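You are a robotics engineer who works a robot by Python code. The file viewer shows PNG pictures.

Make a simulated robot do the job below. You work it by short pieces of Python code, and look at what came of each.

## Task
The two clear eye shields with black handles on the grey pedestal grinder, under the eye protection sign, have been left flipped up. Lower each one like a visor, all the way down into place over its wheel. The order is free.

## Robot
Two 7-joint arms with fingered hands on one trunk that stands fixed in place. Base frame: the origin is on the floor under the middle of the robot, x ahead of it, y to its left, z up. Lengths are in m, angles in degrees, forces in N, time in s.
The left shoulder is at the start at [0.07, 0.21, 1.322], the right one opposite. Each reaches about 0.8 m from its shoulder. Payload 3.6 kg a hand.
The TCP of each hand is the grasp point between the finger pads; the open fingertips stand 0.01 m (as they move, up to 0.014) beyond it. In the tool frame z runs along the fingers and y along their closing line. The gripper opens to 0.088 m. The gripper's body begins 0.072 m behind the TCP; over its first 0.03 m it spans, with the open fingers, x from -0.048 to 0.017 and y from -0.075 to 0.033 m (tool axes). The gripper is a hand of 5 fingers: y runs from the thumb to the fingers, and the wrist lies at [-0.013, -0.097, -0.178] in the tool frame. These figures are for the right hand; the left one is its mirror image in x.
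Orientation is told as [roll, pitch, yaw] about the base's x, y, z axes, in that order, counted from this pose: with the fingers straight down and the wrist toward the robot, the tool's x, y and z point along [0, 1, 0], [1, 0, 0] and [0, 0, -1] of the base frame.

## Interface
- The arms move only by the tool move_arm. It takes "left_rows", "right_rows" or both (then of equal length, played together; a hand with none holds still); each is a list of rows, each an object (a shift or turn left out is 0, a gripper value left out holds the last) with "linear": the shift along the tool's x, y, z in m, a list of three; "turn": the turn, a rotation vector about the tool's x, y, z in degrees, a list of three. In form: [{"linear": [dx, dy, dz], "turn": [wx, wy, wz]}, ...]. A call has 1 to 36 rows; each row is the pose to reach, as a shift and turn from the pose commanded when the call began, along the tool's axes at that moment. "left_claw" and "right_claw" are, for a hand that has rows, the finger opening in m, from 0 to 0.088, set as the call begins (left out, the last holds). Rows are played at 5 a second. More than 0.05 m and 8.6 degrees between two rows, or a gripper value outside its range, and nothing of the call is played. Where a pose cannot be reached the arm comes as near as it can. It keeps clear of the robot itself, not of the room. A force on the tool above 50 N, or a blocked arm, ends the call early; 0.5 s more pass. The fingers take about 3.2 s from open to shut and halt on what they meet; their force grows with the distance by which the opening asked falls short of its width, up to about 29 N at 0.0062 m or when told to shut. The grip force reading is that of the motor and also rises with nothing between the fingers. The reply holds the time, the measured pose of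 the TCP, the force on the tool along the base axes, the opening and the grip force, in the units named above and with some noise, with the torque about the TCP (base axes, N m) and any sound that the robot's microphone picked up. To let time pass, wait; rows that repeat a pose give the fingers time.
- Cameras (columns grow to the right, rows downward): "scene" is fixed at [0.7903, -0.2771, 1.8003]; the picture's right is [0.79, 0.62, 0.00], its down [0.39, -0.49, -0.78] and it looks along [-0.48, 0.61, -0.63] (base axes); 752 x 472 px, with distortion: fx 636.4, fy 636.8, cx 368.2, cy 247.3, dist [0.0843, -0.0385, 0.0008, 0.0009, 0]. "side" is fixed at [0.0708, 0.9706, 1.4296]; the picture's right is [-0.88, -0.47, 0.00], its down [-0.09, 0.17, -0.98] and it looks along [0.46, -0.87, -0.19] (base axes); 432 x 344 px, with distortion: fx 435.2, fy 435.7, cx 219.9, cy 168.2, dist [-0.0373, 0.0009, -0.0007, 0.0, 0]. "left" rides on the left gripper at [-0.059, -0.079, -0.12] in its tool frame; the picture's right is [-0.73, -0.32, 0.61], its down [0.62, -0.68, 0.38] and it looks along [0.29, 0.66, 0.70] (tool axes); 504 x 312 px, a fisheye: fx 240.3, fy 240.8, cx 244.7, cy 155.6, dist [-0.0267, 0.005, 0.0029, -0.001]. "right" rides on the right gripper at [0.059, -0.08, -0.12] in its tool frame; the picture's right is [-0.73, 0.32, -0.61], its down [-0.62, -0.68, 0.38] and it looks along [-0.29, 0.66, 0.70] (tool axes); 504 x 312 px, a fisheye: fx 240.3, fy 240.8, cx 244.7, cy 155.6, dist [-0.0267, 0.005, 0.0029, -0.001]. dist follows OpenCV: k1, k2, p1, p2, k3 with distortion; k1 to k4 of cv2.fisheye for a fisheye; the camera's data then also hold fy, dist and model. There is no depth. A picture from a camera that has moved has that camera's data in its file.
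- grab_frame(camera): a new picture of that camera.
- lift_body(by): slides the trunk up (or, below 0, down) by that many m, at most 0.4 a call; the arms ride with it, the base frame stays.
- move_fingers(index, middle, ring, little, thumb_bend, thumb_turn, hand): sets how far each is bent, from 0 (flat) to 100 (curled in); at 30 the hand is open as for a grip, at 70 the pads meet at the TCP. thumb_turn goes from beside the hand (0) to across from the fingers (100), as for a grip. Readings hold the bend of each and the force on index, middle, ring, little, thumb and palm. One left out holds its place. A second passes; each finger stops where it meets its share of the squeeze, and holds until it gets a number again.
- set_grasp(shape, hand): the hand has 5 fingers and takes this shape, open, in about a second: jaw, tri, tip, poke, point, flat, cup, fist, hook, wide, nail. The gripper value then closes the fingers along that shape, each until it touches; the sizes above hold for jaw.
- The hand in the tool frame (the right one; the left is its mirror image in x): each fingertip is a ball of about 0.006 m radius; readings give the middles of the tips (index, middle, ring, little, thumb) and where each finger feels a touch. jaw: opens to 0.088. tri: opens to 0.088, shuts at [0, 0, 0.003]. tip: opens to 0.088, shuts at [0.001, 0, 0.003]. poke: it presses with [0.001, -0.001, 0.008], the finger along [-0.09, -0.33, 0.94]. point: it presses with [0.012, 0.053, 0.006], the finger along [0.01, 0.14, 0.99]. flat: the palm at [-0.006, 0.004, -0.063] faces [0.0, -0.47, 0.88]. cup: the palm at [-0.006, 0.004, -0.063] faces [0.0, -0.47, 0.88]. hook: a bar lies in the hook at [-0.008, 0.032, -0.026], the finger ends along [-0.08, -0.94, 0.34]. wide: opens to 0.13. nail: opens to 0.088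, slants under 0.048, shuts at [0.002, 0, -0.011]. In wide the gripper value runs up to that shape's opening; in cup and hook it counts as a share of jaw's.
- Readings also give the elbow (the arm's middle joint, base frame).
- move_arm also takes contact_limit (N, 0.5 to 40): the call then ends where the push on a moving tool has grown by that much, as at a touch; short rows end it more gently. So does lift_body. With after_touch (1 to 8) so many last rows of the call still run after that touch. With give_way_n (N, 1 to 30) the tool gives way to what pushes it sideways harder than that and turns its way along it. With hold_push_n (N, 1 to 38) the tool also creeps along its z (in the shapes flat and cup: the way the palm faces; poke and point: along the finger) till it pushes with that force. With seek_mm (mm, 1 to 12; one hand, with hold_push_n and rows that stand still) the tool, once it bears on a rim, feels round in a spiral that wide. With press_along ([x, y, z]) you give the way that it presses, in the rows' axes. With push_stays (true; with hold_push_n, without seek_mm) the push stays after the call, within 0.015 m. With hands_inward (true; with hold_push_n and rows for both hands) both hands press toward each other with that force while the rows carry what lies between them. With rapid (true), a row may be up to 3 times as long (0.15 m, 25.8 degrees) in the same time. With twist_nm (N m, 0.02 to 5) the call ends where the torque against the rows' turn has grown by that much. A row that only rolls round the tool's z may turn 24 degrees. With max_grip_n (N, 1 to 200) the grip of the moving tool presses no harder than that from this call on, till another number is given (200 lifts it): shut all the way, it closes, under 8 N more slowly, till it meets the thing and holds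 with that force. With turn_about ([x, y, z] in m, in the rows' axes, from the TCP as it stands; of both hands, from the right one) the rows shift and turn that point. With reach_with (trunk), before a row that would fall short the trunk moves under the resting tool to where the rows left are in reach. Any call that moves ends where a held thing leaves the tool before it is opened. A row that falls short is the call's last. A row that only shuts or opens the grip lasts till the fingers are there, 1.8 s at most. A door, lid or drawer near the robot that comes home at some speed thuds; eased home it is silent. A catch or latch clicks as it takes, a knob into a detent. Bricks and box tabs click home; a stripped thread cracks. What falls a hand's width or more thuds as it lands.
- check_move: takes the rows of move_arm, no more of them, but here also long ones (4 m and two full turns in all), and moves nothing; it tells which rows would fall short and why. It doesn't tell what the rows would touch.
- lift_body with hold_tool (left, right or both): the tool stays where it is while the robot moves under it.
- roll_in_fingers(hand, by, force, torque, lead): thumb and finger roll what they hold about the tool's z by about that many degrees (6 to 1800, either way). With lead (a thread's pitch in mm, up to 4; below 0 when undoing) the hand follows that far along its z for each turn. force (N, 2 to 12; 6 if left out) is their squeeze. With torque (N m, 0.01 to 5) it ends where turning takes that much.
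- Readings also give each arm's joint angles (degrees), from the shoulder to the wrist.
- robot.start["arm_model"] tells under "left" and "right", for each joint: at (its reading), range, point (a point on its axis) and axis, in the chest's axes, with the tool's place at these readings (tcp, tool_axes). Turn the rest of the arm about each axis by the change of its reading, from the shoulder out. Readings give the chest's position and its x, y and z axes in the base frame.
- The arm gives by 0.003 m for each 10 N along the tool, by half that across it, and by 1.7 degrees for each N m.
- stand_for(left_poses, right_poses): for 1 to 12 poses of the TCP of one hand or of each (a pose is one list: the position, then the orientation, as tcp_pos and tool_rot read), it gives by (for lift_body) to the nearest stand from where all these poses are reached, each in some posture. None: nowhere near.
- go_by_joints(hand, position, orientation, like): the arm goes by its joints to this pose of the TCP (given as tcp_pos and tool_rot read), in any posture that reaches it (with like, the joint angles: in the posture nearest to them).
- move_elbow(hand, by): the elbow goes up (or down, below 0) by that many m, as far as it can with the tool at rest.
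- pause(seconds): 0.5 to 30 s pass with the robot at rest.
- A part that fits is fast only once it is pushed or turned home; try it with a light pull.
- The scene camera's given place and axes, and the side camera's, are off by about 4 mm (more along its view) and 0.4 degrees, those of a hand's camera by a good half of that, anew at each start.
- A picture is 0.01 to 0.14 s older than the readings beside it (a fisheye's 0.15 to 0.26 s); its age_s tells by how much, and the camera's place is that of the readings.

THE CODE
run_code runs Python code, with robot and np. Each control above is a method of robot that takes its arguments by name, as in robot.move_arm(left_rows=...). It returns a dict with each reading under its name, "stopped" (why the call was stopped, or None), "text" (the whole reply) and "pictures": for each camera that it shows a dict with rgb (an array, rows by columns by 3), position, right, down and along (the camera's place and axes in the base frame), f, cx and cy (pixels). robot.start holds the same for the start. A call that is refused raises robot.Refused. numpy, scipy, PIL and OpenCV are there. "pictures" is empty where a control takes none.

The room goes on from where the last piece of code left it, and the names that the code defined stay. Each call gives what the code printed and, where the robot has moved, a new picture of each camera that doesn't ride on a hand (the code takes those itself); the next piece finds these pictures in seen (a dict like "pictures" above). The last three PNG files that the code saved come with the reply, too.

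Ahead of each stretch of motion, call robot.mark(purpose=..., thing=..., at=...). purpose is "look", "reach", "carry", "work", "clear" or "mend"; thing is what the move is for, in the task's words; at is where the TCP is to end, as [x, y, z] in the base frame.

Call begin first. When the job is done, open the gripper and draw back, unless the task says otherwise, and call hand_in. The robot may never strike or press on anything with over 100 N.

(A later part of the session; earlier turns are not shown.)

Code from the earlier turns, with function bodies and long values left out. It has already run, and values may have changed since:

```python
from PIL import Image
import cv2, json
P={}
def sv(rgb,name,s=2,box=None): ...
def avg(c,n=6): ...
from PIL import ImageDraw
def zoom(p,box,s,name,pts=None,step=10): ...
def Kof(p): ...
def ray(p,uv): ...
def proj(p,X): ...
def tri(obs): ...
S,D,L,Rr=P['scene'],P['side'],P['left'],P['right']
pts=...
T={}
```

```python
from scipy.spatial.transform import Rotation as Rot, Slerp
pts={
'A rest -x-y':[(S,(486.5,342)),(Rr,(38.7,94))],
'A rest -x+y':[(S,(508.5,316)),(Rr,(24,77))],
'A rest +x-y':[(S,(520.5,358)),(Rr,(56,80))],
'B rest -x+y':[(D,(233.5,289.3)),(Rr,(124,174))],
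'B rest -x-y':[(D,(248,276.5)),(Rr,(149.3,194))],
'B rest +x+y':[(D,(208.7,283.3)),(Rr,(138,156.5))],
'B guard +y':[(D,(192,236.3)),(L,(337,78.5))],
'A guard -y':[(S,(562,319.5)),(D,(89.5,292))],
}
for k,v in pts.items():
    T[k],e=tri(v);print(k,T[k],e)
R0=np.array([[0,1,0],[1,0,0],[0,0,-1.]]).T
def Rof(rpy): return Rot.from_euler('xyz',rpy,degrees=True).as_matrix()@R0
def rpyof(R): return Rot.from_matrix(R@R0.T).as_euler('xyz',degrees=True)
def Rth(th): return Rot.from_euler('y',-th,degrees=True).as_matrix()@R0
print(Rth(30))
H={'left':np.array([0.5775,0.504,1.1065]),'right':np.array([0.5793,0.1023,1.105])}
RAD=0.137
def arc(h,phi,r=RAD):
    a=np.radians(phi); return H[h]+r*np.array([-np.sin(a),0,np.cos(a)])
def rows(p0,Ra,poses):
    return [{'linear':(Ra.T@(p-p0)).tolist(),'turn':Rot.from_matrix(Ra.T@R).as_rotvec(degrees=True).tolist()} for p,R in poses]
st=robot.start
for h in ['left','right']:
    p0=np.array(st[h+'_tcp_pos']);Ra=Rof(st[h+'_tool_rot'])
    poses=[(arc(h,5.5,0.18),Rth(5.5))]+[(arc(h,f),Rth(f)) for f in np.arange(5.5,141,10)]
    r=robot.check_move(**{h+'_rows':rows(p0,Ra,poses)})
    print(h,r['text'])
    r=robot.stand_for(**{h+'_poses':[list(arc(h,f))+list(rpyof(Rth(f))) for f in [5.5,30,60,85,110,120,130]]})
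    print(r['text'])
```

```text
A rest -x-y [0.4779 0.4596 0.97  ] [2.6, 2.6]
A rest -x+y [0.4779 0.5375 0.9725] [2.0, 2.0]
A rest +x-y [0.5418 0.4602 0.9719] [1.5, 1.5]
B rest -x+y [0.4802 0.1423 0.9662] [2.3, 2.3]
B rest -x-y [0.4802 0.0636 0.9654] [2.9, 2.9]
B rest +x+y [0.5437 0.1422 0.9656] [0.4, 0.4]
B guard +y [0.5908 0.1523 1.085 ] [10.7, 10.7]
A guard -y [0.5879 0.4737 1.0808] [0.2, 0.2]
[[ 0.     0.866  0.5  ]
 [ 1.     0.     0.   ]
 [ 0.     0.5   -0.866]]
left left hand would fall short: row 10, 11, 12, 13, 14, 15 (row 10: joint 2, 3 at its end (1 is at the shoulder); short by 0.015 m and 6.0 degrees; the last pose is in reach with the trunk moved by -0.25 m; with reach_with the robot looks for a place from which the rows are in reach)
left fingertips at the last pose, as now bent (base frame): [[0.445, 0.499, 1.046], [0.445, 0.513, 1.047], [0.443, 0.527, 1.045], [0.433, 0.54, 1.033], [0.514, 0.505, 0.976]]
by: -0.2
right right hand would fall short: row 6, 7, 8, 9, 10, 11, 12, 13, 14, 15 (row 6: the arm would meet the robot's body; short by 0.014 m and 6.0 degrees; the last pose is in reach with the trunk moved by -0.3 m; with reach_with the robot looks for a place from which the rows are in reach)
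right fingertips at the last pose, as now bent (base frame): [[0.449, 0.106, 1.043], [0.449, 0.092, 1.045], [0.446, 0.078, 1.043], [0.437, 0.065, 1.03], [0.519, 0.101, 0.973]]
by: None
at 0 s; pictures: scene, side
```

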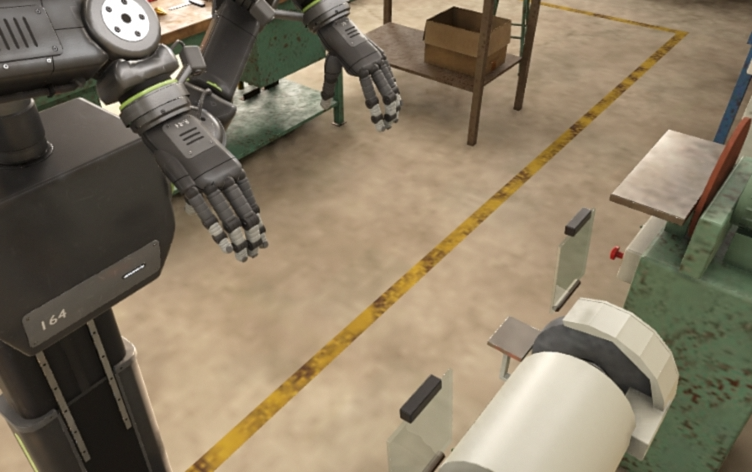

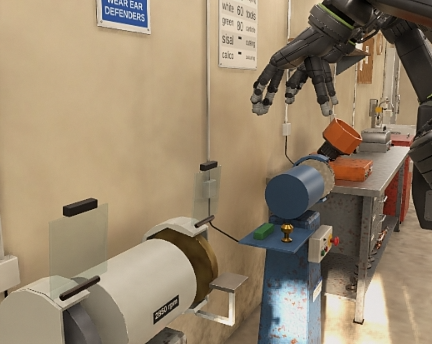

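```python
import time,re
def Rg(th,psi): return Rth(th)@Rot.from_euler('y',psi,degrees=True).as_matrix()   # psi>0: fingers point toward +y
t=time.time()
for h,sh,psis in [('left','left',[-15,0,15,30,45]),('right','right',[0,15,30,45,60])]:
    p0=np.array(st[h+'_tcp_pos']);Ra=Rof(st[h+'_tool_rot'])
    for dz in [0,-0.1,-0.15,-0.2,-0.25,-0.3]:
        up=np.array([0,0,-dz])
        for psi in psis:
            poses=[(arc(sh,5.5,0.18)+up,Rg(5.5,psi))]+[(arc(sh,f)+up,Rg(f,psi)) for f in np.arange(5.5,151,10)]
            r=robot.check_move(**{h+'_rows':rows(p0,Ra,poses)})
            print(h,dz,psi,r['text'].split('\n')[0].split('; the last')[0][:170])
print(time.time()-t, r.keys())
```

```text
joint 3, 6 at its end (1 is at the shoulder); short by 0.02 m and 8.0 degrees
left -0.15 30 left hand would fall short: row 11, 12, 13, 14, 15, 16 (row 11: joint 3, 6 at its end (1 is at the shoulder); short by 0.008 m and 3.0 degrees
left -0.15 45 left hand would fall short: row 10, 11, 12, 13, 14, 15, 16 (row 10: joint 3, 6 at its end (1 is at the shoulder); short by 0.009 m and 4.0 degrees
left -0.2 -15 left hand would fall short: row 1, 14, 15, 16 (row 1: joint 5, 6 at its end (1 is at the shoulder); short by 0.011 m and 1.0 degrees
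left -0.2 0 left hand would fall short: row 13, 14, 15, 16 (row 13: joint 3, 6 at its end (1 is at the shoulder); short by 0.026 m and 11.0 degrees
left -0.2 15 left hand would fall short: row 12, 13, 14, 15, 16 (row 12: joint 2, 3, 7 at its end (1 is at the shoulder); short by 0.013 m and 5.0 degrees
left -0.2 30 left hand would fall short: row 12, 13, 14, 15, 16 (row 12: joint 3, 6 at its end (1 is at the shoulder); short by 0.018 m and 7.0 degrees
left -0.2 45 left hand would fall short: row 12 (row 12: the arm would meet the robot's body; short by 0.012 m and 5.0 degrees
left -0.25 -15 left hand would fall short: row 1, 2, 12, 13, 14, 15, 16 (row 1: joint 5, 6 at its end (1 is at the shoulder); short by 0.047 m and 2.0 degrees
left -0.25 0 left hand would fall short: row 1, 13, 14, 15, 16 (row 1: joint 2, 6 at its end (1 is at the shoulder); short by 0.021 m and 0.0 degrees
left -0.25 15 left hand would fall short: row 13, 14, 15, 16 (row 13: joint 2, 3, 7 at its end (1 is at the shoulder); short by 0.023 m and 10.0 degrees
left -0.25 30 left hand would fall short: row 12, 13, 14, 15, 16 (row 12: joint 3, 6 at its end (1 is at the shoulder); short by 0.005 m and 2.0 degrees; another posture of the arm rea
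left -0.25 45 left hand would fall short: row 13 (row 13: the arm would meet the robot's body; short by 0.018 m and 7.0 degrees; another posture of the arm reaches the last pose; with 
left -0.3 -15 left hand would fall short: row 1, 2, 3, 15, 16 (row 1: joint 5, 6 at its end (1 is at the shoulder); short by 0.087 m and 4.0 degrees
left -0.3 0 left hand would fall short: row 1, 2, 14, 15, 16 (row 1: joint 2, 6 at its end (1 is at the shoulder); short by 0.064 m and 1.0 degrees
left -0.3 15 left hand would fall short: row 1 (row 1: joint 2, 6 at its end (1 is at the shoulder); short by 0.038 m and 1.0 degrees; another posture of the arm reaches the last pose
left -0.3 30 left hand would fall short: row 1 (row 1: joint 2, 6 at its end (1 is at the shoulder); short by 0.009 m and 1.0 degrees; another posture of the arm reaches the last pose
left -0.3 45 left hand would fall short: row 13 (row 13: the arm would meet the robot's body; short by 0.005 m and 2.0 degrees; another posture of the arm reaches the last pose; with 
right 0 0 right hand would fall short: row 6, 7, 8, 9, 10, 11, 12, 13, 14, 15, 16 (row 6: the arm would meet the robot's body; short by 0.014 m and 6.0 degrees
right 0 15 right hand would fall short: row 6, 7, 8, 9, 10, 11, 12, 13, 14, 15, 16 (row 6: the arm would meet the robot's body; short by 0.003 m and 1.0 degrees
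right 0 30 right hand would fall short: row 6, 7, 8, 9, 10, 11, 12, 13, 14, 15, 16 (row 6: the arm would meet the robot's body; short by 0.012 m and 5.0 degrees
right 0 45 right hand would fall short: row 4, 5, 6, 7, 8, 9, 10, 11, 12, 13, 14, 15, 16 (row 4: joint 5 at its end (1 is at the shoulder); short by 0.005 m and 2.0 degrees
right 0 60 right hand would fall short: row 12, 13, 14, 15, 16 (row 12: joint 5, 7 at its end (1 is at the shoulder); short by 0.018 m and 8.0 degrees
right -0.1 0 right hand would fall short: row 7, 8, 9, 10, 11, 12, 13, 14, 15, 16 (row 7: the arm would meet the robot's body; short by 0.018 m and 7.0 degrees
right -0.1 15 right hand would fall short: row 7, 8, 9, 10, 11, 12, 13, 14, 15, 16 (row 7: the arm would meet the robot's body; short by 0.007 m and 3.0 degrees
right -0.1 30 right hand would fall short: row 7, 8, 9, 10, 11, 12, 13, 14, 15, 16 (row 7: the arm would meet the robot's body; short by 0.004 m and 2.0 degrees
right -0.1 45 right hand would fall short: row 5, 6, 7, 8, 9, 10, 11, 12, 13, 14, 15, 16 (row 5: joint 5 at its end (1 is at the shoulder); short by 0.004 m and 2.0 degrees
right -0.1 60 right hand would fall short: row 12, 13, 14, 15, 16 (row 12: joint 5, 7 at its end (1 is at the shoulder); short by 0.006 m and 3.0 degrees
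right -0.15 0 right hand would fall short: row 7, 8, 9, 10, 11, 12, 13, 14, 15, 16 (row 7: the arm would meet the robot's body; short by 0.003 m and 1.0 degrees
right -0.15 15 right hand would fall short: row 8, 9, 10, 11, 12, 13, 14, 15, 16 (row 8: the arm would meet the robot's body; short by 0.017 m and 7.0 degrees
right -0.15 30 right hand would fall short: row 8, 9, 10, 11, 12, 13, 14, 15, 16 (row 8: the arm would meet the robot's body; short by 0.015 m and 6.0 degrees
right -0.15 45 right hand would fall short: row 6, 7, 8, 9, 10, 11, 12, 13, 14, 15, 16 (row 6: joint 5 at its end (1 is at the shoulder); short by 0.014 m and 6.0 degrees
right -0.15 60 right hand would fall short: row 13, 14, 15, 16 (row 13: joint 5, 7 at its end (1 is at the shoulder); short by 0.018 m and 8.0 degrees
right -0.2 0 right hand would fall short: row 8, 9, 10, 11, 12, 13, 14, 15, 16 (row 8: the arm would meet the robot's body; short by 0.012 m and 5.0 degrees
right -0.2 15 right hand would fall short: row 9, 10, 11, 12, 13, 14, 15, 16 (row 9: joint 6 at its end (1 is at the shoulder); short by 0.026 m and 11.0 degrees
right -0.2 30 right hand would fall short: row 9, 10, 11, 12, 13, 14, 15, 16 (row 9: joint 6 at its end (1 is at the shoulder); short by 0.025 m and 11.0 degrees
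right -0.2 45 right hand would fall short: row 7, 8, 9, 10, 11, 12, 13, 14, 15, 16 (row 7: joint 5 at its end (1 is at the shoulder); short by 0.024 m and 10.0 degrees
right -0.2 60 right hand would fall short: row 13, 14, 15, 16 (row 13: joint 5, 7 at its end (1 is at the shoulder); short by 0.009 m and 4.0 degrees; another posture of the arm reache
right -0.25 0 right hand would fall short: row 1, 2, 8, 9, 10, 11, 12, 13, 14, 15, 16 (row 1: the arm would meet the robot's body; short by 0.03 m and 1.0 degrees
right -0.25 15 right hand would fall short: row 9, 10, 11, 12, 13, 14, 15, 16 (row 9: joint 1, 6 at its end (1 is at the shoulder); short by 0.013 m and 6.0 degrees
right -0.25 30 right hand would fall short: row 9, 10, 11, 12, 13, 14, 15, 16 (row 9: joint 1, 6 at its end (1 is at the shoulder); short by 0.011 m and 5.0 degrees; another posture of 
right -0.25 45 right hand would fall short: row 7, 8, 9, 10, 11, 12, 13, 14, 15, 16 (row 7: joint 5 at its end (1 is at the shoulder); short by 0.011 m and 4.0 degrees; another posture 
right -0.25 60 right hand would fall short: row 14, 15, 16 (row 14: joint 5, 7 at its end (1 is at the shoulder); short by 0.018 m and 8.0 degrees; another posture of the arm reaches th
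right -0.3 0 right hand would fall short: row 1, 2, 3, 9, 10, 11, 12, 13, 14, 15, 16 (row 1: the arm would meet the robot's body; short by 0.068 m and 1.0 degrees
right -0.3 15 right hand would fall short: row 1, 9, 10, 11, 12, 13, 14, 15, 16 (row 1: the arm would meet the robot's body; short by 0.028 m and 1.0 degrees; another posture of the ar
right -0.3 30 right hand would fall short: row 10, 11, 12, 13, 14, 15, 16 (row 10: joint 1, 5, 6 at its end (1 is at the shoulder); short by 0.026 m and 10.0 degrees; another posture o
right -0.3 45 right hand would fall short: row 8, 9, 10, 11, 12, 13, 14, 15, 16 (row 8: joint 5 at its end (1 is at the shoulder); short by 0.022 m and 9.0 degrees; another posture of 
right -0.3 60 right hand would fall short: row 14, 15, 16 (row 14: joint 5, 7 at its end (1 is at the shoulder); short by 0.004 m and 2.0 degrees; another posture of the arm reaches th
57.29007887840271 dict_keys(['stopped', 'text', 'right hand would fall short', 'right fingertips at the last pose, as now bent (base frame)', 'pictures'])
at 0 s; pictures: scene, side
```

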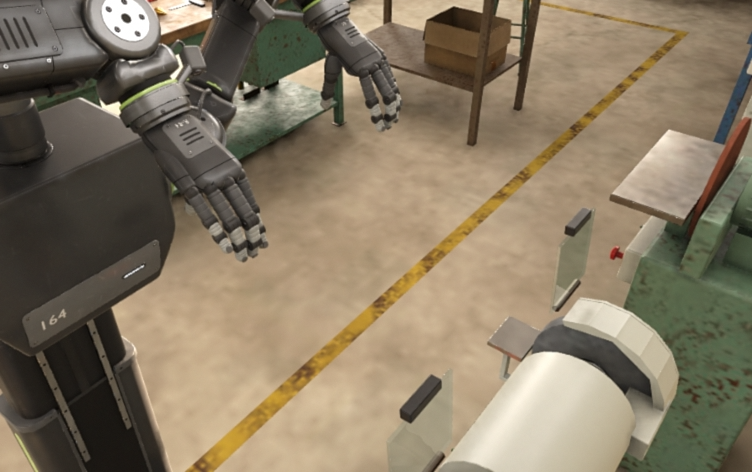

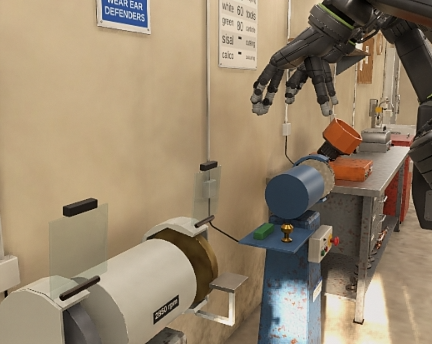

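```python
def rn(phi):
    a=np.radians(phi); return np.array([-np.sin(a),0,np.cos(a)]),np.array([np.cos(a),0,np.sin(a)])
TIP={'left':np.array([-0.005,0.019,0.006]),'right':np.array([0.005,0.019,0.006])}
def pose(h,phi,R,rad=0.136,off=0.013,dy=0):
    r,n=rn(phi); F=H[h]+rad*r+off*n+np.array([0,dy,0])
    return F-R@TIP[h],R
def Rz(a): return Rot.from_euler('z',a,degrees=True).as_matrix()
AM=st['arm_model']
def fk(h,q,chest=np.array(st['chest position'])):
    m=AM[h];R=np.eye(3);t=np.zeros(3);pts=[]
    for i in range(7):
        p=np.array(m['point'][i]);a=np.array(m['axis'][i]);a/=np.linalg.norm(a)
        pts.append(R@p+t+chest)
        Ri=Rot.from_rotvec(a*np.radians(q[i]-m['at'][i])).as_matrix()
        t=R@(p-Ri@p)+t;R=R@Ri
    return R@np.array(m['tcp'])+t+chest,R@np.array(m['tool_axes']).T,pts
from scipy.optimize import least_squares
def ik(h,p,R,q0):
    lo,hi=np.array(AM[h]['range']).T
    def f(q):
        a,B,_=fk(h,q)
        return np.r_[(a-p)*1000,Rot.from_matrix(B@R.T).as_rotvec(degrees=True)*3,(q-q0)*0.02,0.01*((q-(lo+hi)/2)/((hi-lo)/2))**5*20]
    s=least_squares(f,np.clip(q0,lo+.01,hi-.01),bounds=(lo,hi));return s.x,np.linalg.norm(s.fun[:6])
phis=np.arange(5.5,146,10)
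for h,cands in [('left',[(10,55,0,0,0),(10,45,0,0,0)]),('right',[(10,55,0,0,0),(10,45,0,20,20),(10,45,0,30,30),(10,45,20,20,30),(10,35,15,15,30),(10,30,0,0,0)])]:
    p0=np.array(st[h+'_tcp_pos']);Ra=Rof(st[h+'_tool_rot'])
    for th0,th1,psi,y0,y1 in cands:
        def RR(f):
            s=np.sin(np.clip((f-5.5)/110,0,1)*np.pi/2)
            return Rz(y0+(y1-y0)*s)@Rg(th0+(th1-th0)*s,psi)
        poses=[pose(h,5.5,RR(5.5),0.18)]+[pose(h,f,RR(f)) for f in phis]
        r=robot.check_move(**{h+'_rows':rows(p0,Ra,poses)})
        print(h,(th0,th1,psi,y0,y1),r['text'].split('\n')[0][:150])
        q=np.array(AM[h]['at'])
        for i,(p,R) in enumerate(poses):
            q,e=ik(h,p,R,q)
            if i in(0,8,14): print('   ',i,q.round(0),round(e,1),fk(h,q)[2][3].round(2))
```

```text
left (10, 55, 0, 0, 0) every row is in reach
    0 [ 65.  73. -33.  82.  76. -74.   1.] 0.0 [0.17 0.5  1.3 ]
    8 [  84.  113. -112.  114.   87.   21.   -6.] 0.0 [-0.03  0.5   1.32]
    14 [  73.   83. -135.   89.   97.   64.   -5.] 0.0 [0.12 0.51 1.29]
left (10, 45, 0, 0, 0) every row is in reach
    0 [ 65.  73. -33.  82.  76. -74.   1.] 0.0 [0.17 0.5  1.3 ]
    8 [ 101.  117. -116.  115.   53.   -2.   26.] 0.0 [-0.04  0.5   1.29]
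    14 [  94.   91. -147.   95.   95.   45.   -7.] 0.0 [0.08 0.52 1.3 ]
right (10, 55, 0, 0, 0) right hand would fall short: row 7, 8, 9, 10, 11, 12, 13, 14, 15, 16 (row 7: the arm would meet the robot's body; short by 0.017 m and 4.0 degrees; an
    0 [ 132.   -2. -118.   85.  -93.   62.  -91.] 0.0 [ 0.31 -0.17  1.52]
    8 [ 133.  -23. -132.  121. -133.   81.  -23.] 40.0 [ 0.28 -0.07  1.5 ]
    14 [ 103.  -23. -147.  103. -153.   81.  -25.] 73.5 [ 0.34 -0.08  1.36]
right (10, 45, 0, 20, 20) right hand would fall short: row 9, 10, 11, 12, 13, 14, 15, 16 (row 9: the arm would meet the robot's body; short by 0.006 m and 1.0 degrees; another 
    0 [ 128.    7. -114.   90.  -97.   50. -109.] 0.0 [ 0.32 -0.22  1.5 ]
    8 [ 133.  -21. -138.  128. -154.   81.  -18.] 0.0 [ 0.29 -0.08  1.5 ]
    14 [ 104.  -19. -147.  109. -164.   81.  -28.] 35.2 [ 0.35 -0.09  1.37]
right (10, 45, 0, 30, 30) right hand would fall short: row 8, 9, 10, 11, 12, 13, 14, 15, 16 (row 8: joint 5 at its end (1 is at the shoulder); short by 0.02 m and 3.0 degrees; 
    0 [ 125.   11. -112.   90.  -94.   45. -122.] 0.0 [ 0.33 -0.24  1.49]
    8 [ 137.  -23. -144.  130. -164.   76.  -12.] 7.9 [ 0.28 -0.07  1.51]
    14 [ 105.  -20. -147.  110. -164.   81.  -29.] 47.5 [ 0.35 -0.09  1.37]
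right (10, 45, 20, 20, 30) right hand would fall short: row 7, 8, 9, 10, 11, 12, 13 (row 7: joint 5 at its end (1 is at the shoulder); short by 0.006 m and 1.0 degrees; another 
    0 [ 121.   18. -110.   93.  -96.   38. -108.] 0.0 [ 0.33 -0.28  1.47]
    8 [   7.   -0.  -32.  129. -164.   57. -172.] 1.6 [ 0.13 -0.19  1.02]
    14 [   7.   14.  -42.  106. -159.   17. -171.] 0.0 [ 0.13 -0.26  1.02]
right (10, 35, 15, 15, 30) right hand would fall short: row 8, 9, 10, 11, 12, 13, 14, 15, 16 (row 8: joint 5 at its end (1 is at the shoulder); short by 0.006 m and 1.0 degrees;
    0 [ 124.   14. -112.   94. -100.   44.  -99.] 0.0 [ 0.33 -0.26  1.48]
    8 [  44.   23.  -61.  129. -164.   66. -125.] 12.6 [ 0.28 -0.31  1.12]
    14 [   6.    8.  -37.  110. -164.   37. -172.] 4.3 [ 0.12 -0.23  1.02]
right (10, 30, 0, 0, 0) right hand would fall short: row 10, 11, 12, 13, 14, 15, 16 (row 10: the arm would meet the robot's body; short by 0.015 m and 1.0 degrees; another po
    0 [ 132.   -2. -118.   85.  -93.   62.  -91.] 0.0 [ 0.31 -0.17  1.52]
    8 [ 131.  -18. -125.  118. -123.   78.  -33.] 0.0 [ 0.3  -0.09  1.5 ]
    14 [ 105.  -23. -141.  105. -141.   81.  -28.] 11.0 [ 0.34 -0.07  1.37]
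at 0 s; pictures: scene, side
```

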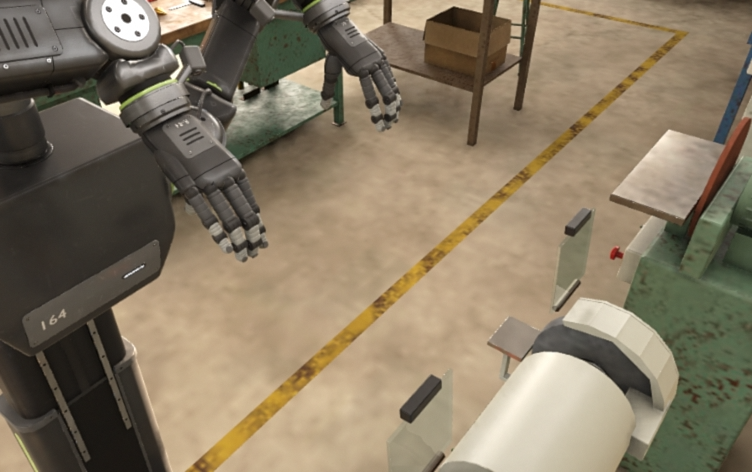

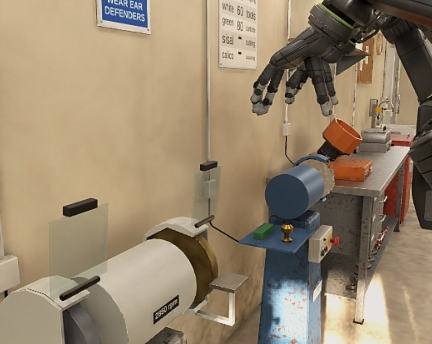

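```python
def poseL(sh,phi,R,rad=0.136,off=0.013,dy=-0.012):
    r,n=rn(phi); F=H[sh]+rad*r+off*n+np.array([0,dy,0])
    return F-R@TIP['left'],R
p0=np.array(st['left_tcp_pos']);Ra=Rof(st['left_tool_rot'])
def sch(f): return np.sin(np.clip((f-5.5)/100,0,1)*np.pi/2)
for thA,(th0,th1,psi,y0,y1) in [((15,55),(20,55,-10,-20,0)),((15,55),(20,50,-10,-20,-15)),((15,55),(20,40,-10,-20,-10)),((15,55),(20,30,-10,-20,-10))]:
    RA=lambda f:Rth(thA[0]+(thA[1]-thA[0])*sch(f))
    RB=lambda f:Rz(y0+(y1-y0)*sch(f))@Rg(th0+(th1-th0)*sch(f),psi*(1-sch(f)))
    ph=np.arange(5.5,146,14)
    poses=[poseL('left',5.5,RA(5.5),0.18)]+[poseL('left',f,RA(f)) for f in ph]
    poses+=[(np.array([0.45,0.40,1.15]),Rth(40)),(np.array([0.53,0.25,1.27]),RB(5.5))]
    n0=len(poses)
    poses+=[poseL('right',5.5,RB(5.5),0.17,dy=0)]+[poseL('right',f,RB(f),dy=0) for f in ph]
    r=robot.check_move(left_rows=rows(p0,Ra,poses))
    print(n0,len(poses),(th0,th1,psi,y0,y1),r['text'].split('\n')[0][:250])
    q=np.array(AM['left']['at'])
    for i,(p,R) in enumerate(poses):
        q,e=ik('left',p,R,q)
        if i in(0,6,11,n0,n0+6,n0+11): print('   ',i,q.round(0),round(e,1),fk('left',q)[2][3].round(2),fk('left',q)[2][5].round(2))
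```

```text
14 26 (20, 55, -10, -20, 0) left hand would fall short: row 19, 20, 21, 22, 23 (row 19: joint 4 at its end (1 is at the shoulder); short by 0.018 m and 4.0 degrees; another posture of the arm reaches the last pose; with reach_with the robot looks for a place from which the rows
    0 [ 57.  77. -29.  89.  76. -67.   5.] 0.0 [0.15 0.51 1.3 ] [0.41 0.51 1.43]
    6 [ 123.  126. -133.  115.   33.    4.   34.] 0.0 [-0.05  0.47  1.22] [0.23 0.51 1.18]
    11 [ 164.  147. -147.   85.  -58.   37.   94.] 38.9 [0.02 0.39 1.08] [0.27 0.55 1.05]
    14 [ 142.   40. -147.  106.  -32.    8.  172.] 36.5 [0.24 0.39 1.5 ] [0.47 0.24 1.4 ]
    20 [ 26.  46. -68. 144. -44. -81.  76.] 4.4 [0.18 0.41 1.12] [0.24 0.13 1.17]
    25 [ 18.  38. -71. 112. -67. -69. 100.] 0.0 [0.16 0.38 1.08] [0.27 0.12 1.01]
14 26 (20, 50, -10, -20, -15) left hand would fall short: row 19, 20, 21, 22, 23 (row 19: joint 4 at its end (1 is at the shoulder); short by 0.007 m and 1.0 degrees; another posture of the arm reaches the last pose; with reach_with the robot looks for a place from which the rows
    0 [ 57.  77. -29.  89.  76. -67.   5.] 0.0 [0.15 0.51 1.3 ] [0.41 0.51 1.43]
    6 [ 123.  126. -133.  115.   33.    4.   34.] 0.0 [-0.05  0.47  1.22] [0.23 0.51 1.18]
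    11 [ 164.  147. -147.   85.  -58.   37.   94.] 38.9 [0.02 0.39 1.08] [0.27 0.55 1.05]
    14 [ 142.   40. -147.  106.  -32.    8.  172.] 36.5 [0.24 0.39 1.5 ] [0.47 0.24 1.4 ]
    20 [  87.   55. -126.  144.  -34.  -78.  111.] 13.9 [0.26 0.45 1.3 ] [0.26 0.18 1.18]
    25 [  59.   46. -118.  116.  -53.  -74.  120.] 0.0 [0.26 0.42 1.19] [0.29 0.18 1.03]
14 26 (20, 40, -10, -20, -10) left hand would fall short: row 19, 20, 21, 22, 23, 24 (row 19: joint 4 at its end (1 is at the shoulder); short by 0.004 m and 1.0 degrees; another posture of the arm reaches the last pose; with reach_with the robot looks for a place from which the 
    0 [ 57.  77. -29.  89.  76. -67.   5.] 0.0 [0.15 0.51 1.3 ] [0.41 0.51 1.43]
    6 [ 123.  126. -133.  115.   33.    4.   34.] 0.0 [-0.05  0.47  1.22] [0.23 0.51 1.18]
    11 [ 164.  147. -147.   85.  -58.   37.   94.] 38.9 [0.02 0.39 1.08] [0.27 0.55 1.05]
    14 [ 142.   40. -147.  106.  -32.    8.  172.] 36.5 [0.24 0.39 1.5 ] [0.47 0.24 1.4 ]
    20 [  91.   50. -122.  144.  -13.  -81.  108.] 26.1 [0.28 0.43 1.31] [0.28 0.16 1.21]
    25 [ 49.  49. -99. 122. -38. -70. 104.] 0.0 [0.24 0.42 1.17] [0.29 0.16 1.07]
14 26 (20, 30, -10, -20, -10) left hand would fall short: row 20, 21, 22, 23, 24 (row 20: joint 4 at its end (1 is at the shoulder); short by 0.026 m and 2.0 degrees; another posture of the arm reaches the last pose; with reach_with the robot looks for a place from which the rows
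    0 [ 57.  77. -29.  89.  76. -67.   5.] 0.0 [0.15 0.51 1.3 ] [0.41 0.51 1.43]
    6 [ 123.  126. -133.  115.   33.    4.   34.] 0.0 [-0.05  0.47  1.22] [0.23 0.51 1.18]
    11 [ 164.  147. -147.   85.  -58.   37.   94.] 38.9 [0.02 0.39 1.08] [0.27 0.55 1.05]
    14 [ 142.   40. -147.  106.  -32.    8.  172.] 36.5 [0.24 0.39 1.5 ] [0.47 0.24 1.4 ]
    20 [ 124.   35. -143.  144.   11.  -70.  127.] 23.8 [0.3  0.37 1.45] [0.3  0.15 1.26]
    25 [ 54.  50. -98. 125. -21. -69.  96.] 0.0 [0.25 0.43 1.19] [0.31 0.15 1.1 ]
at 0 s; pictures: scene, side
```

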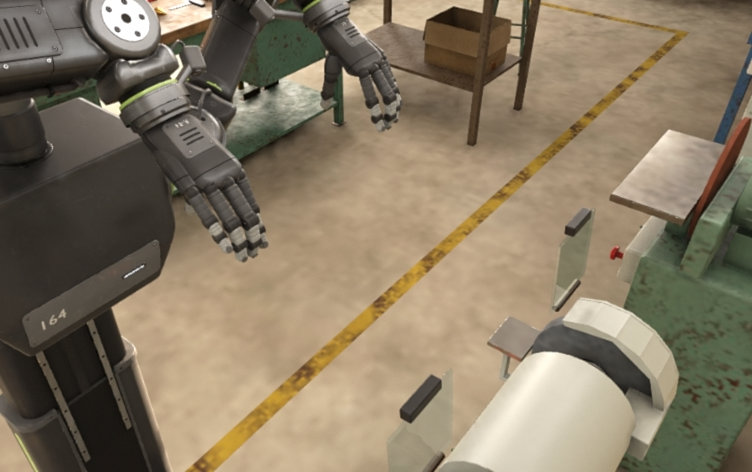

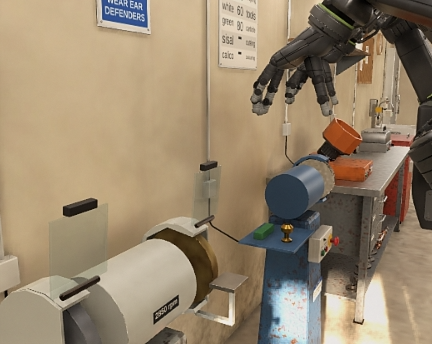

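```python
def short(r): 
    s=r['text'].split('\n')[0]; return s.replace(' (1 is at the shoulder)','').replace('hand would fall short','').split(' degrees')[0][:130]
ph=np.arange(5.5,146,14)
RA=lambda f:Rth(15+40*sch(f))
for (th0,th1,psi,y0,y1) in [(20,55,-10,-25,-30),(20,55,-10,-25,-40),(20,45,-10,-25,-45),(20,60,-30,0,-10),(20,60,-40,0,0)]:
    RB=lambda f:Rz(y0+(y1-y0)*sch(f))@Rg(th0+(th1-th0)*sch(f),psi)
    poses=[poseL('left',5.5,RA(5.5),0.18)]+[poseL('left',f,RA(f)) for f in ph]
    poses+=[(np.array([0.45,0.40,1.15]),Rth(40)),(np.array([0.53,0.25,1.27]),RB(5.5))]
    poses+=[poseL('right',5.5,RB(5.5),0.17,dy=0)]+[poseL('right',f,RB(f),dy=0) for f in ph]
    print('L',(th0,th1,psi,y0,y1),short(robot.check_move(left_rows=rows(p0,Ra,poses))))
pr=np.array(st['right_tcp_pos']);Rr0=Rof(st['right_tool_rot'])
for (th0,th1,ps0,ps1,y0,y1) in [(10,15,0,0,0,0),(10,15,0,0,15,30),(10,25,0,0,15,30),(10,25,0,-15,15,30),(10,25,15,15,0,0),(10,35,20,30,0,-15),(10,45,30,30,0,-20),(10,45,45,45,0,0),(10,60,60,60,0,0),(10,60,50,40,10,30),(10,45,45,20,20,60),(10,30,30,10,40,70)]:
    RB=lambda f:Rz(y0+(y1-y0)*sch(f))@Rg(th0+(th1-th0)*sch(f),ps0+(ps1-ps0)*sch(f))
    poses=[pose('right',5.5,RB(5.5),0.17)]+[pose('right',f,RB(f)) for f in ph]
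    print('R',(th0,th1,ps0,ps1,y0,y1),short(robot.check_move(right_rows=rows(pr,Rr0,poses))))
```

```text
L (20, 55, -10, -25, -30) every row is in reach
L (20, 55, -10, -25, -40) every row is in reach
L (20, 45, -10, -25, -45) every row is in reach
L (20, 60, -30, 0, -10) every row is in reach
L (20, 60, -40, 0, 0) every row is in reach
R (10, 15, 0, 0, 0, 0) every row is in reach
R (10, 15, 0, 0, 15, 30) every row is in reach
R (10, 25, 0, 0, 15, 30) right : row 9, 10, 11, 12 (row 9: joint 5 at its end; short by 0.009 m and 0.0
R (10, 25, 0, -15, 15, 30) every row is in reach
R (10, 25, 15, 15, 0, 0) every row is in reach
R (10, 35, 20, 30, 0, -15) right : row 7, 8, 9, 10, 11, 12 (row 7: the arm would meet the robot's body; short by 0.019 m and 2.0
R (10, 45, 30, 30, 0, -20) right : row 6, 7, 8, 9, 10, 11, 12 (row 6: the arm would meet the robot's body; short by 0.017 m and 3.0
R (10, 45, 45, 45, 0, 0) right : row 4, 5, 6, 7, 8, 9, 10, 11, 12 (row 4: joint 5 at its end; short by 0.016 m and 3.0
R (10, 60, 60, 60, 0, 0) every row is in reach
R (10, 60, 50, 40, 10, 30) every row is in reach
R (10, 45, 45, 20, 20, 60) every row is in reach
R (10, 30, 30, 10, 40, 70) every row is in reach
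at 0 s; pictures: scene, side
```

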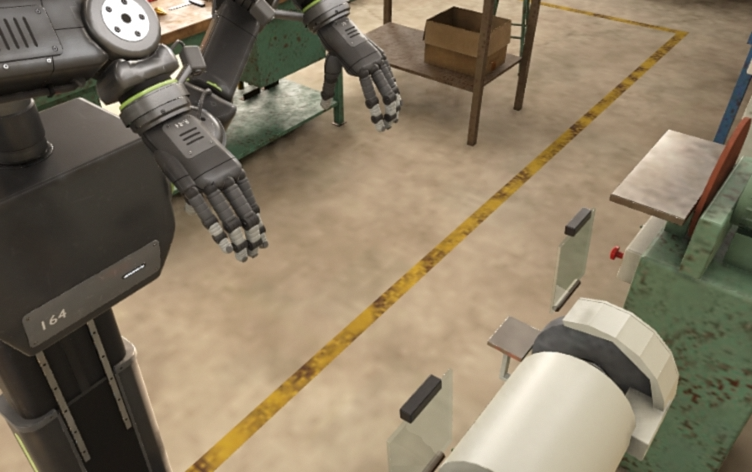

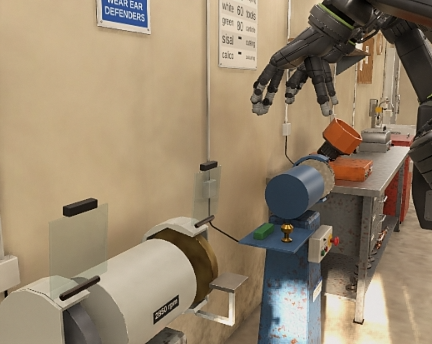

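```python
CMD={'left':(np.array(st['left_tcp_pos']),R0.copy()),'right':(np.array(st['right_tcp_pos']),R0.copy())}
def go(h,poses,**kw):
    r=robot.move_arm(**{h+'_rows':rows(*CMD[h],poses)},**kw)
    if r['stopped']: CMD[h]=(np.array(r[h+'_tcp_pos']),Rof(r[h+'_tool_rot']))
    else: CMD[h]=poses[-1]
    o='right' if h=='left' else 'left'
    print('\n'.join(l for l in r['text'].split('\n') if not l.startswith(o+'_')));print('stopped:',r['stopped'])
    return r
def ease(n): 
    t=np.arange(1,n+1)/n; return t*t*(3-2*t)
def bez(cp,s):
    cp=[np.array(c,float) for c in cp]
    while len(cp)>1: cp=[a*(1-s)+b*s for a,b in zip(cp,cp[1:])]
    return cp[0]
def path(cp,Ra,Rb,n):
    sl=Slerp([0,1],Rot.from_matrix([Ra,Rb])); return [(bez(cp,s),sl(s).as_matrix()) for s in ease(n)]
pre=arc('left',5.5,0.175)+np.array([0,-0.008,0])
poses=path([CMD['left'][0],pre+np.array([-0.04,-0.015,0.06]),pre],R0,Rth(15),16)
print(max(np.linalg.norm(a[0]-b[0]) for a,b in zip(poses,poses[1:])))
c=robot.check_move(left_rows=rows(*CMD['left'],poses));print(c['text'])
assert 'every row' in c['text']
robot.mark(purpose='reach',thing='black handle of the left eye shield',at=(arc('left',5.5,0.142)+np.array([0,-0.008,0])).tolist())
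r1=go('left',poses,left_claw=0.028)
L1=avg('left',4); S1=avg('scene',4); D1=avg('side',4)
sv(L1['rgb'],'left.png',2.5)
zoom(S1,(510,140,630,270),8,'a.png')
zoom(D1,(35,130,145,250),8,'c.png')
```

```text
0.03673045446795865
every row is in reach
left fingertips at the last pose, as now bent (base frame): [[0.606, 0.49, 1.293], [0.607, 0.504, 1.292], [0.607, 0.518, 1.295], [0.601, 0.531, 1.31], [0.51, 0.495, 1.268]]
clock: 4.1
left_tcp_pos: [0.5594, 0.4932, 1.2818]
left_tool_rot: [-0.1, -14.8, 0.1]
left_contact_force: [0.2, 0.1, -0.2]
left_ft_torque: [0.04, -0.02, -0.04]
left_finger_gap: 0.0273
left_gripper_force: 0.1
left_shape: jaw
left_bend: [58.0, 57.0, 57.0, 57.0, 58.0, 100.0]
left_finger forces: [0.1, 0.0, 0.0, 0.1, 0.1, 0.0]
left_fingertips: [[-0.0043, 0.0199, 0.0025], [0.0094, 0.0195, 0.0032], [0.0235, 0.02, 0.0002], [0.0359, 0.0215, -0.01], [0.0001, -0.0197, 0.0033]]
left_joint angles: [-13.1, 111.0, 12.0, 88.9, 106.1, -36.7, 5.5]
left_elbow: [0.1224, 0.496, 1.43]
left joints allow a turn about the tool's z of: [60.0, -110.0]
trunk travel left (down, up): [-0.858, 0.082]
chest position: [0.0026, 0.0033, 1.3223]
chest axes: [[1.0, 0.0, -0.0019], [0.0, 1.0, -0.0017], [0.0019, 0.0017, 1.0]]
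stopped: None
at 4 s; pictures: scene, side, left.png, a.png, c.png
```

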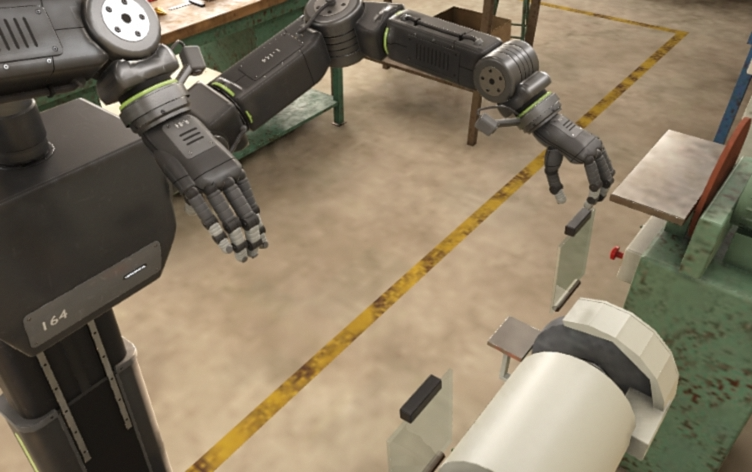

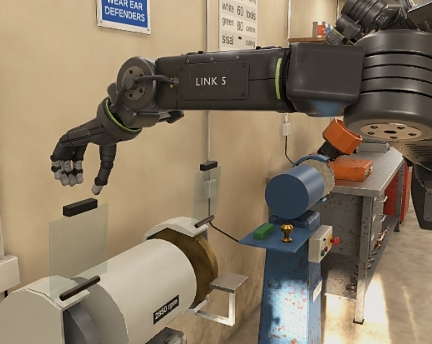

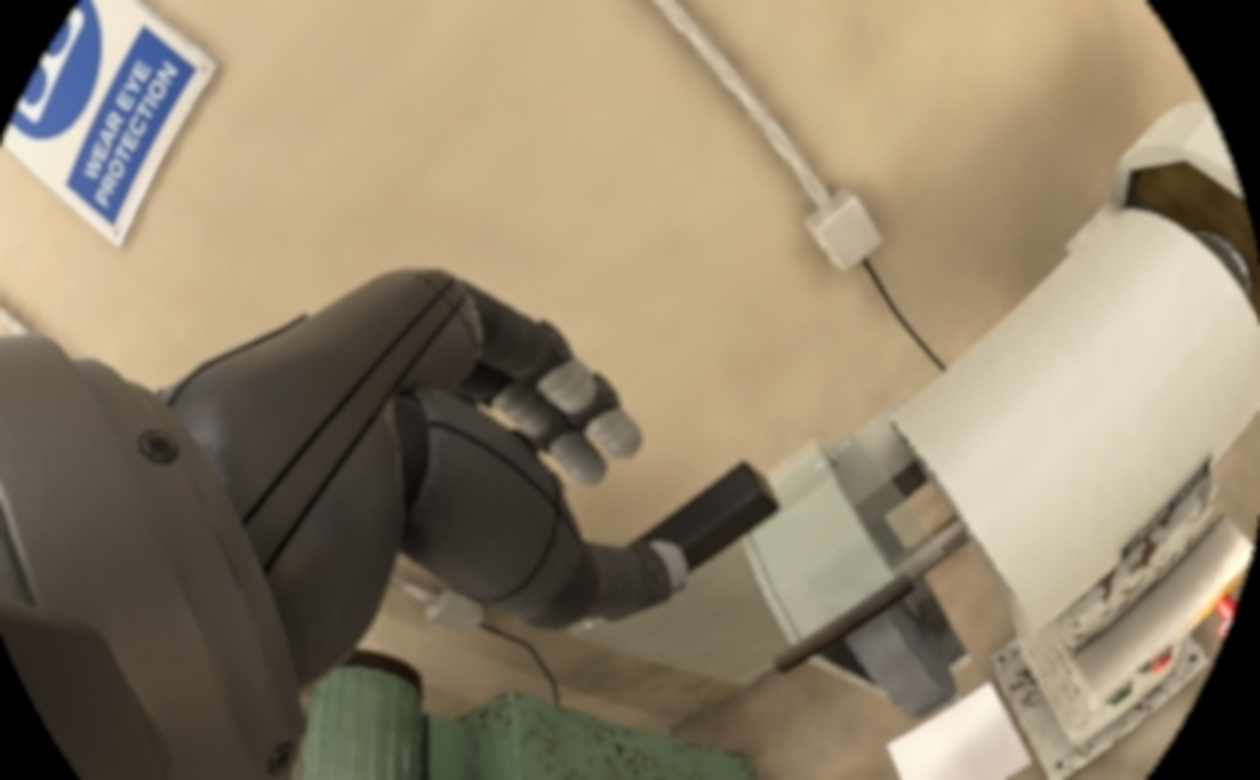

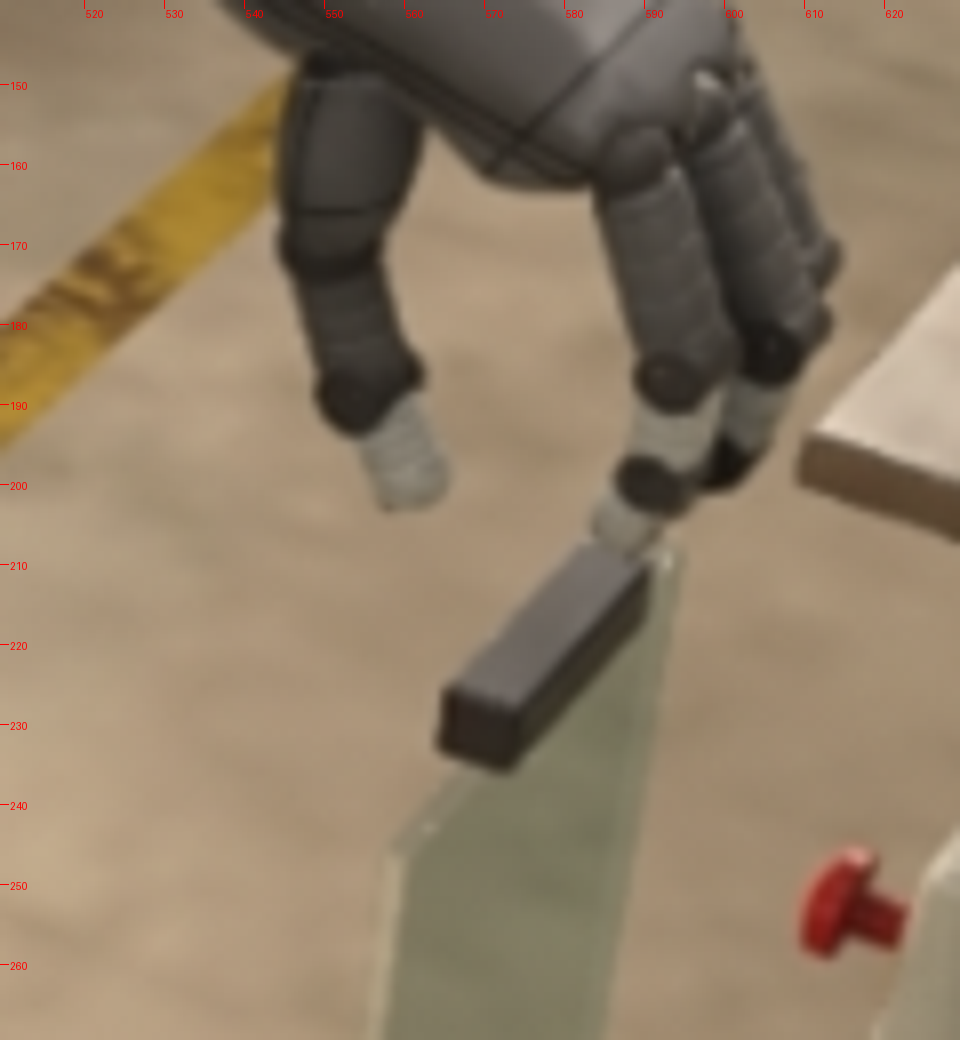

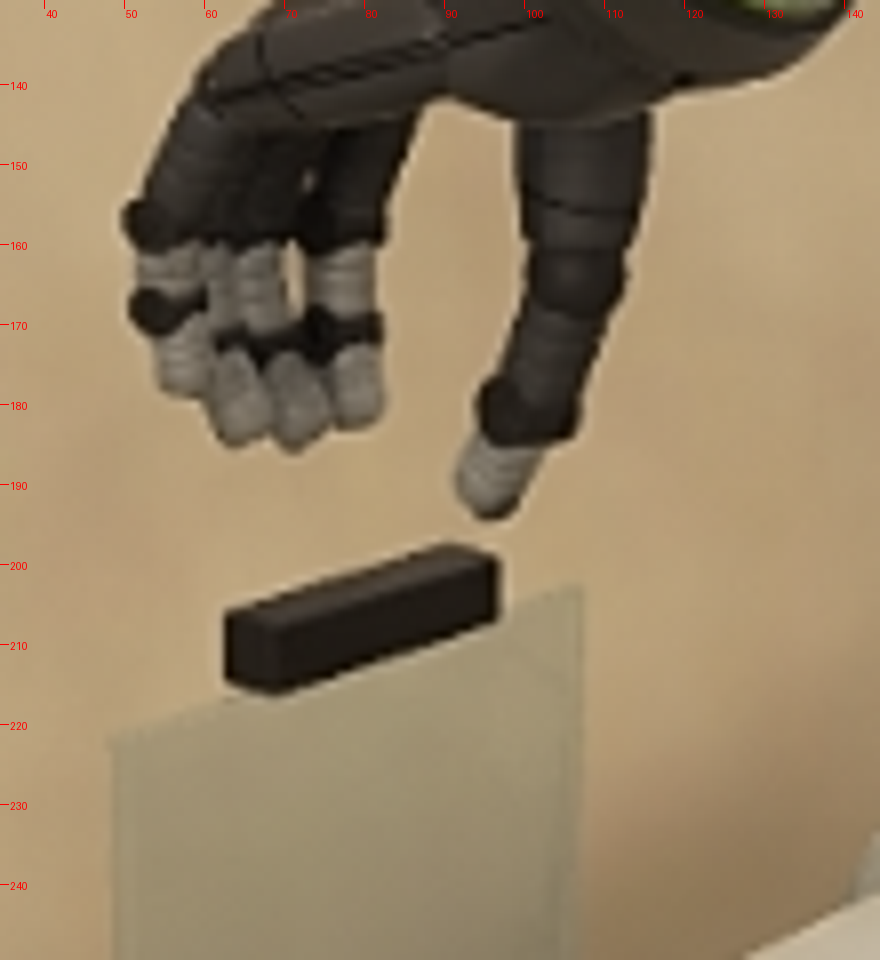

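```python
def tips(r,h): return np.array(r[h+'_tcp_pos'])+np.array(r[h+'_fingertips'])@Rof(r[h+'_tool_rot']).T
tp=tips(r1,'left');print(tp, CMD['left'][0])
print('thumb',tri([(S1,(560.3,198)),(D1,(95.5,190))]))
print('index',tri([(S1,(587.7,205)),(D1,(79,179.7))]))
print(proj(S1,tp),proj(D1,tp),proj(L1,tp))
keys=[k for k in T if k.startswith('A')]
uv=proj(L1,np.array([T[k] for k in keys]))
for k,u in zip(keys,uv):print(k,u)
zoom(L1,(200,130,390,290),6,'left.png',pts=np.r_[uv,proj(L1,tp)])
```

```text
[[0.5793 0.4889 1.2845]
 [0.5791 0.5026 1.2837]
 [0.5788 0.5167 1.2867]
 [0.5776 0.5291 1.2969]
 [0.5412 0.4933 1.2736]] [0.5607 0.496  1.2807]
thumb (array([0.5329, 0.5019, 1.2725]), [0.5, 0.5])
index (array([0.5749, 0.4937, 1.2824]), [0.9, 0.9])
[[588.9674 206.7548]
 [592.7412 202.7269]
 [597.1276 196.398 ]
 [601.5691 186.2054]
 [562.8946 202.2268]] [[ 78.6179 177.2914]
 [ 72.1219 179.483 ]
 [ 65.0542 179.3528]
 [ 58.6669 174.301 ]
 [ 95.1053 187.3574]] [[250.3131 173.4724]
 [236.9378 185.8294]
 [220.2558 195.3344]
 [198.4985 199.3701]
 [267.7889 225.2956]]
A top -x-y [302.4562 207.7145]
A top +x-y [294.9812 193.6927]
A top +x+y [239.9356 233.2368]
A top -x+y [242.7538 246.6544]
A bot -x-y [311.4783 213.214 ]
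A hinge -y [364.2234 235.4547]
A hinge +y [311.673  270.0565]
A pane top -y [340.8769 183.0447]
A pane top +y [227.3549 259.4051]
A rest -x-y [414.9776 306.2944]
A rest -x+y [370.7921 331.7205]
A rest +x-y [397.6459 274.3886]
A guard -y [360.2626 239.8812]
at 4 s; pictures: left.png
```

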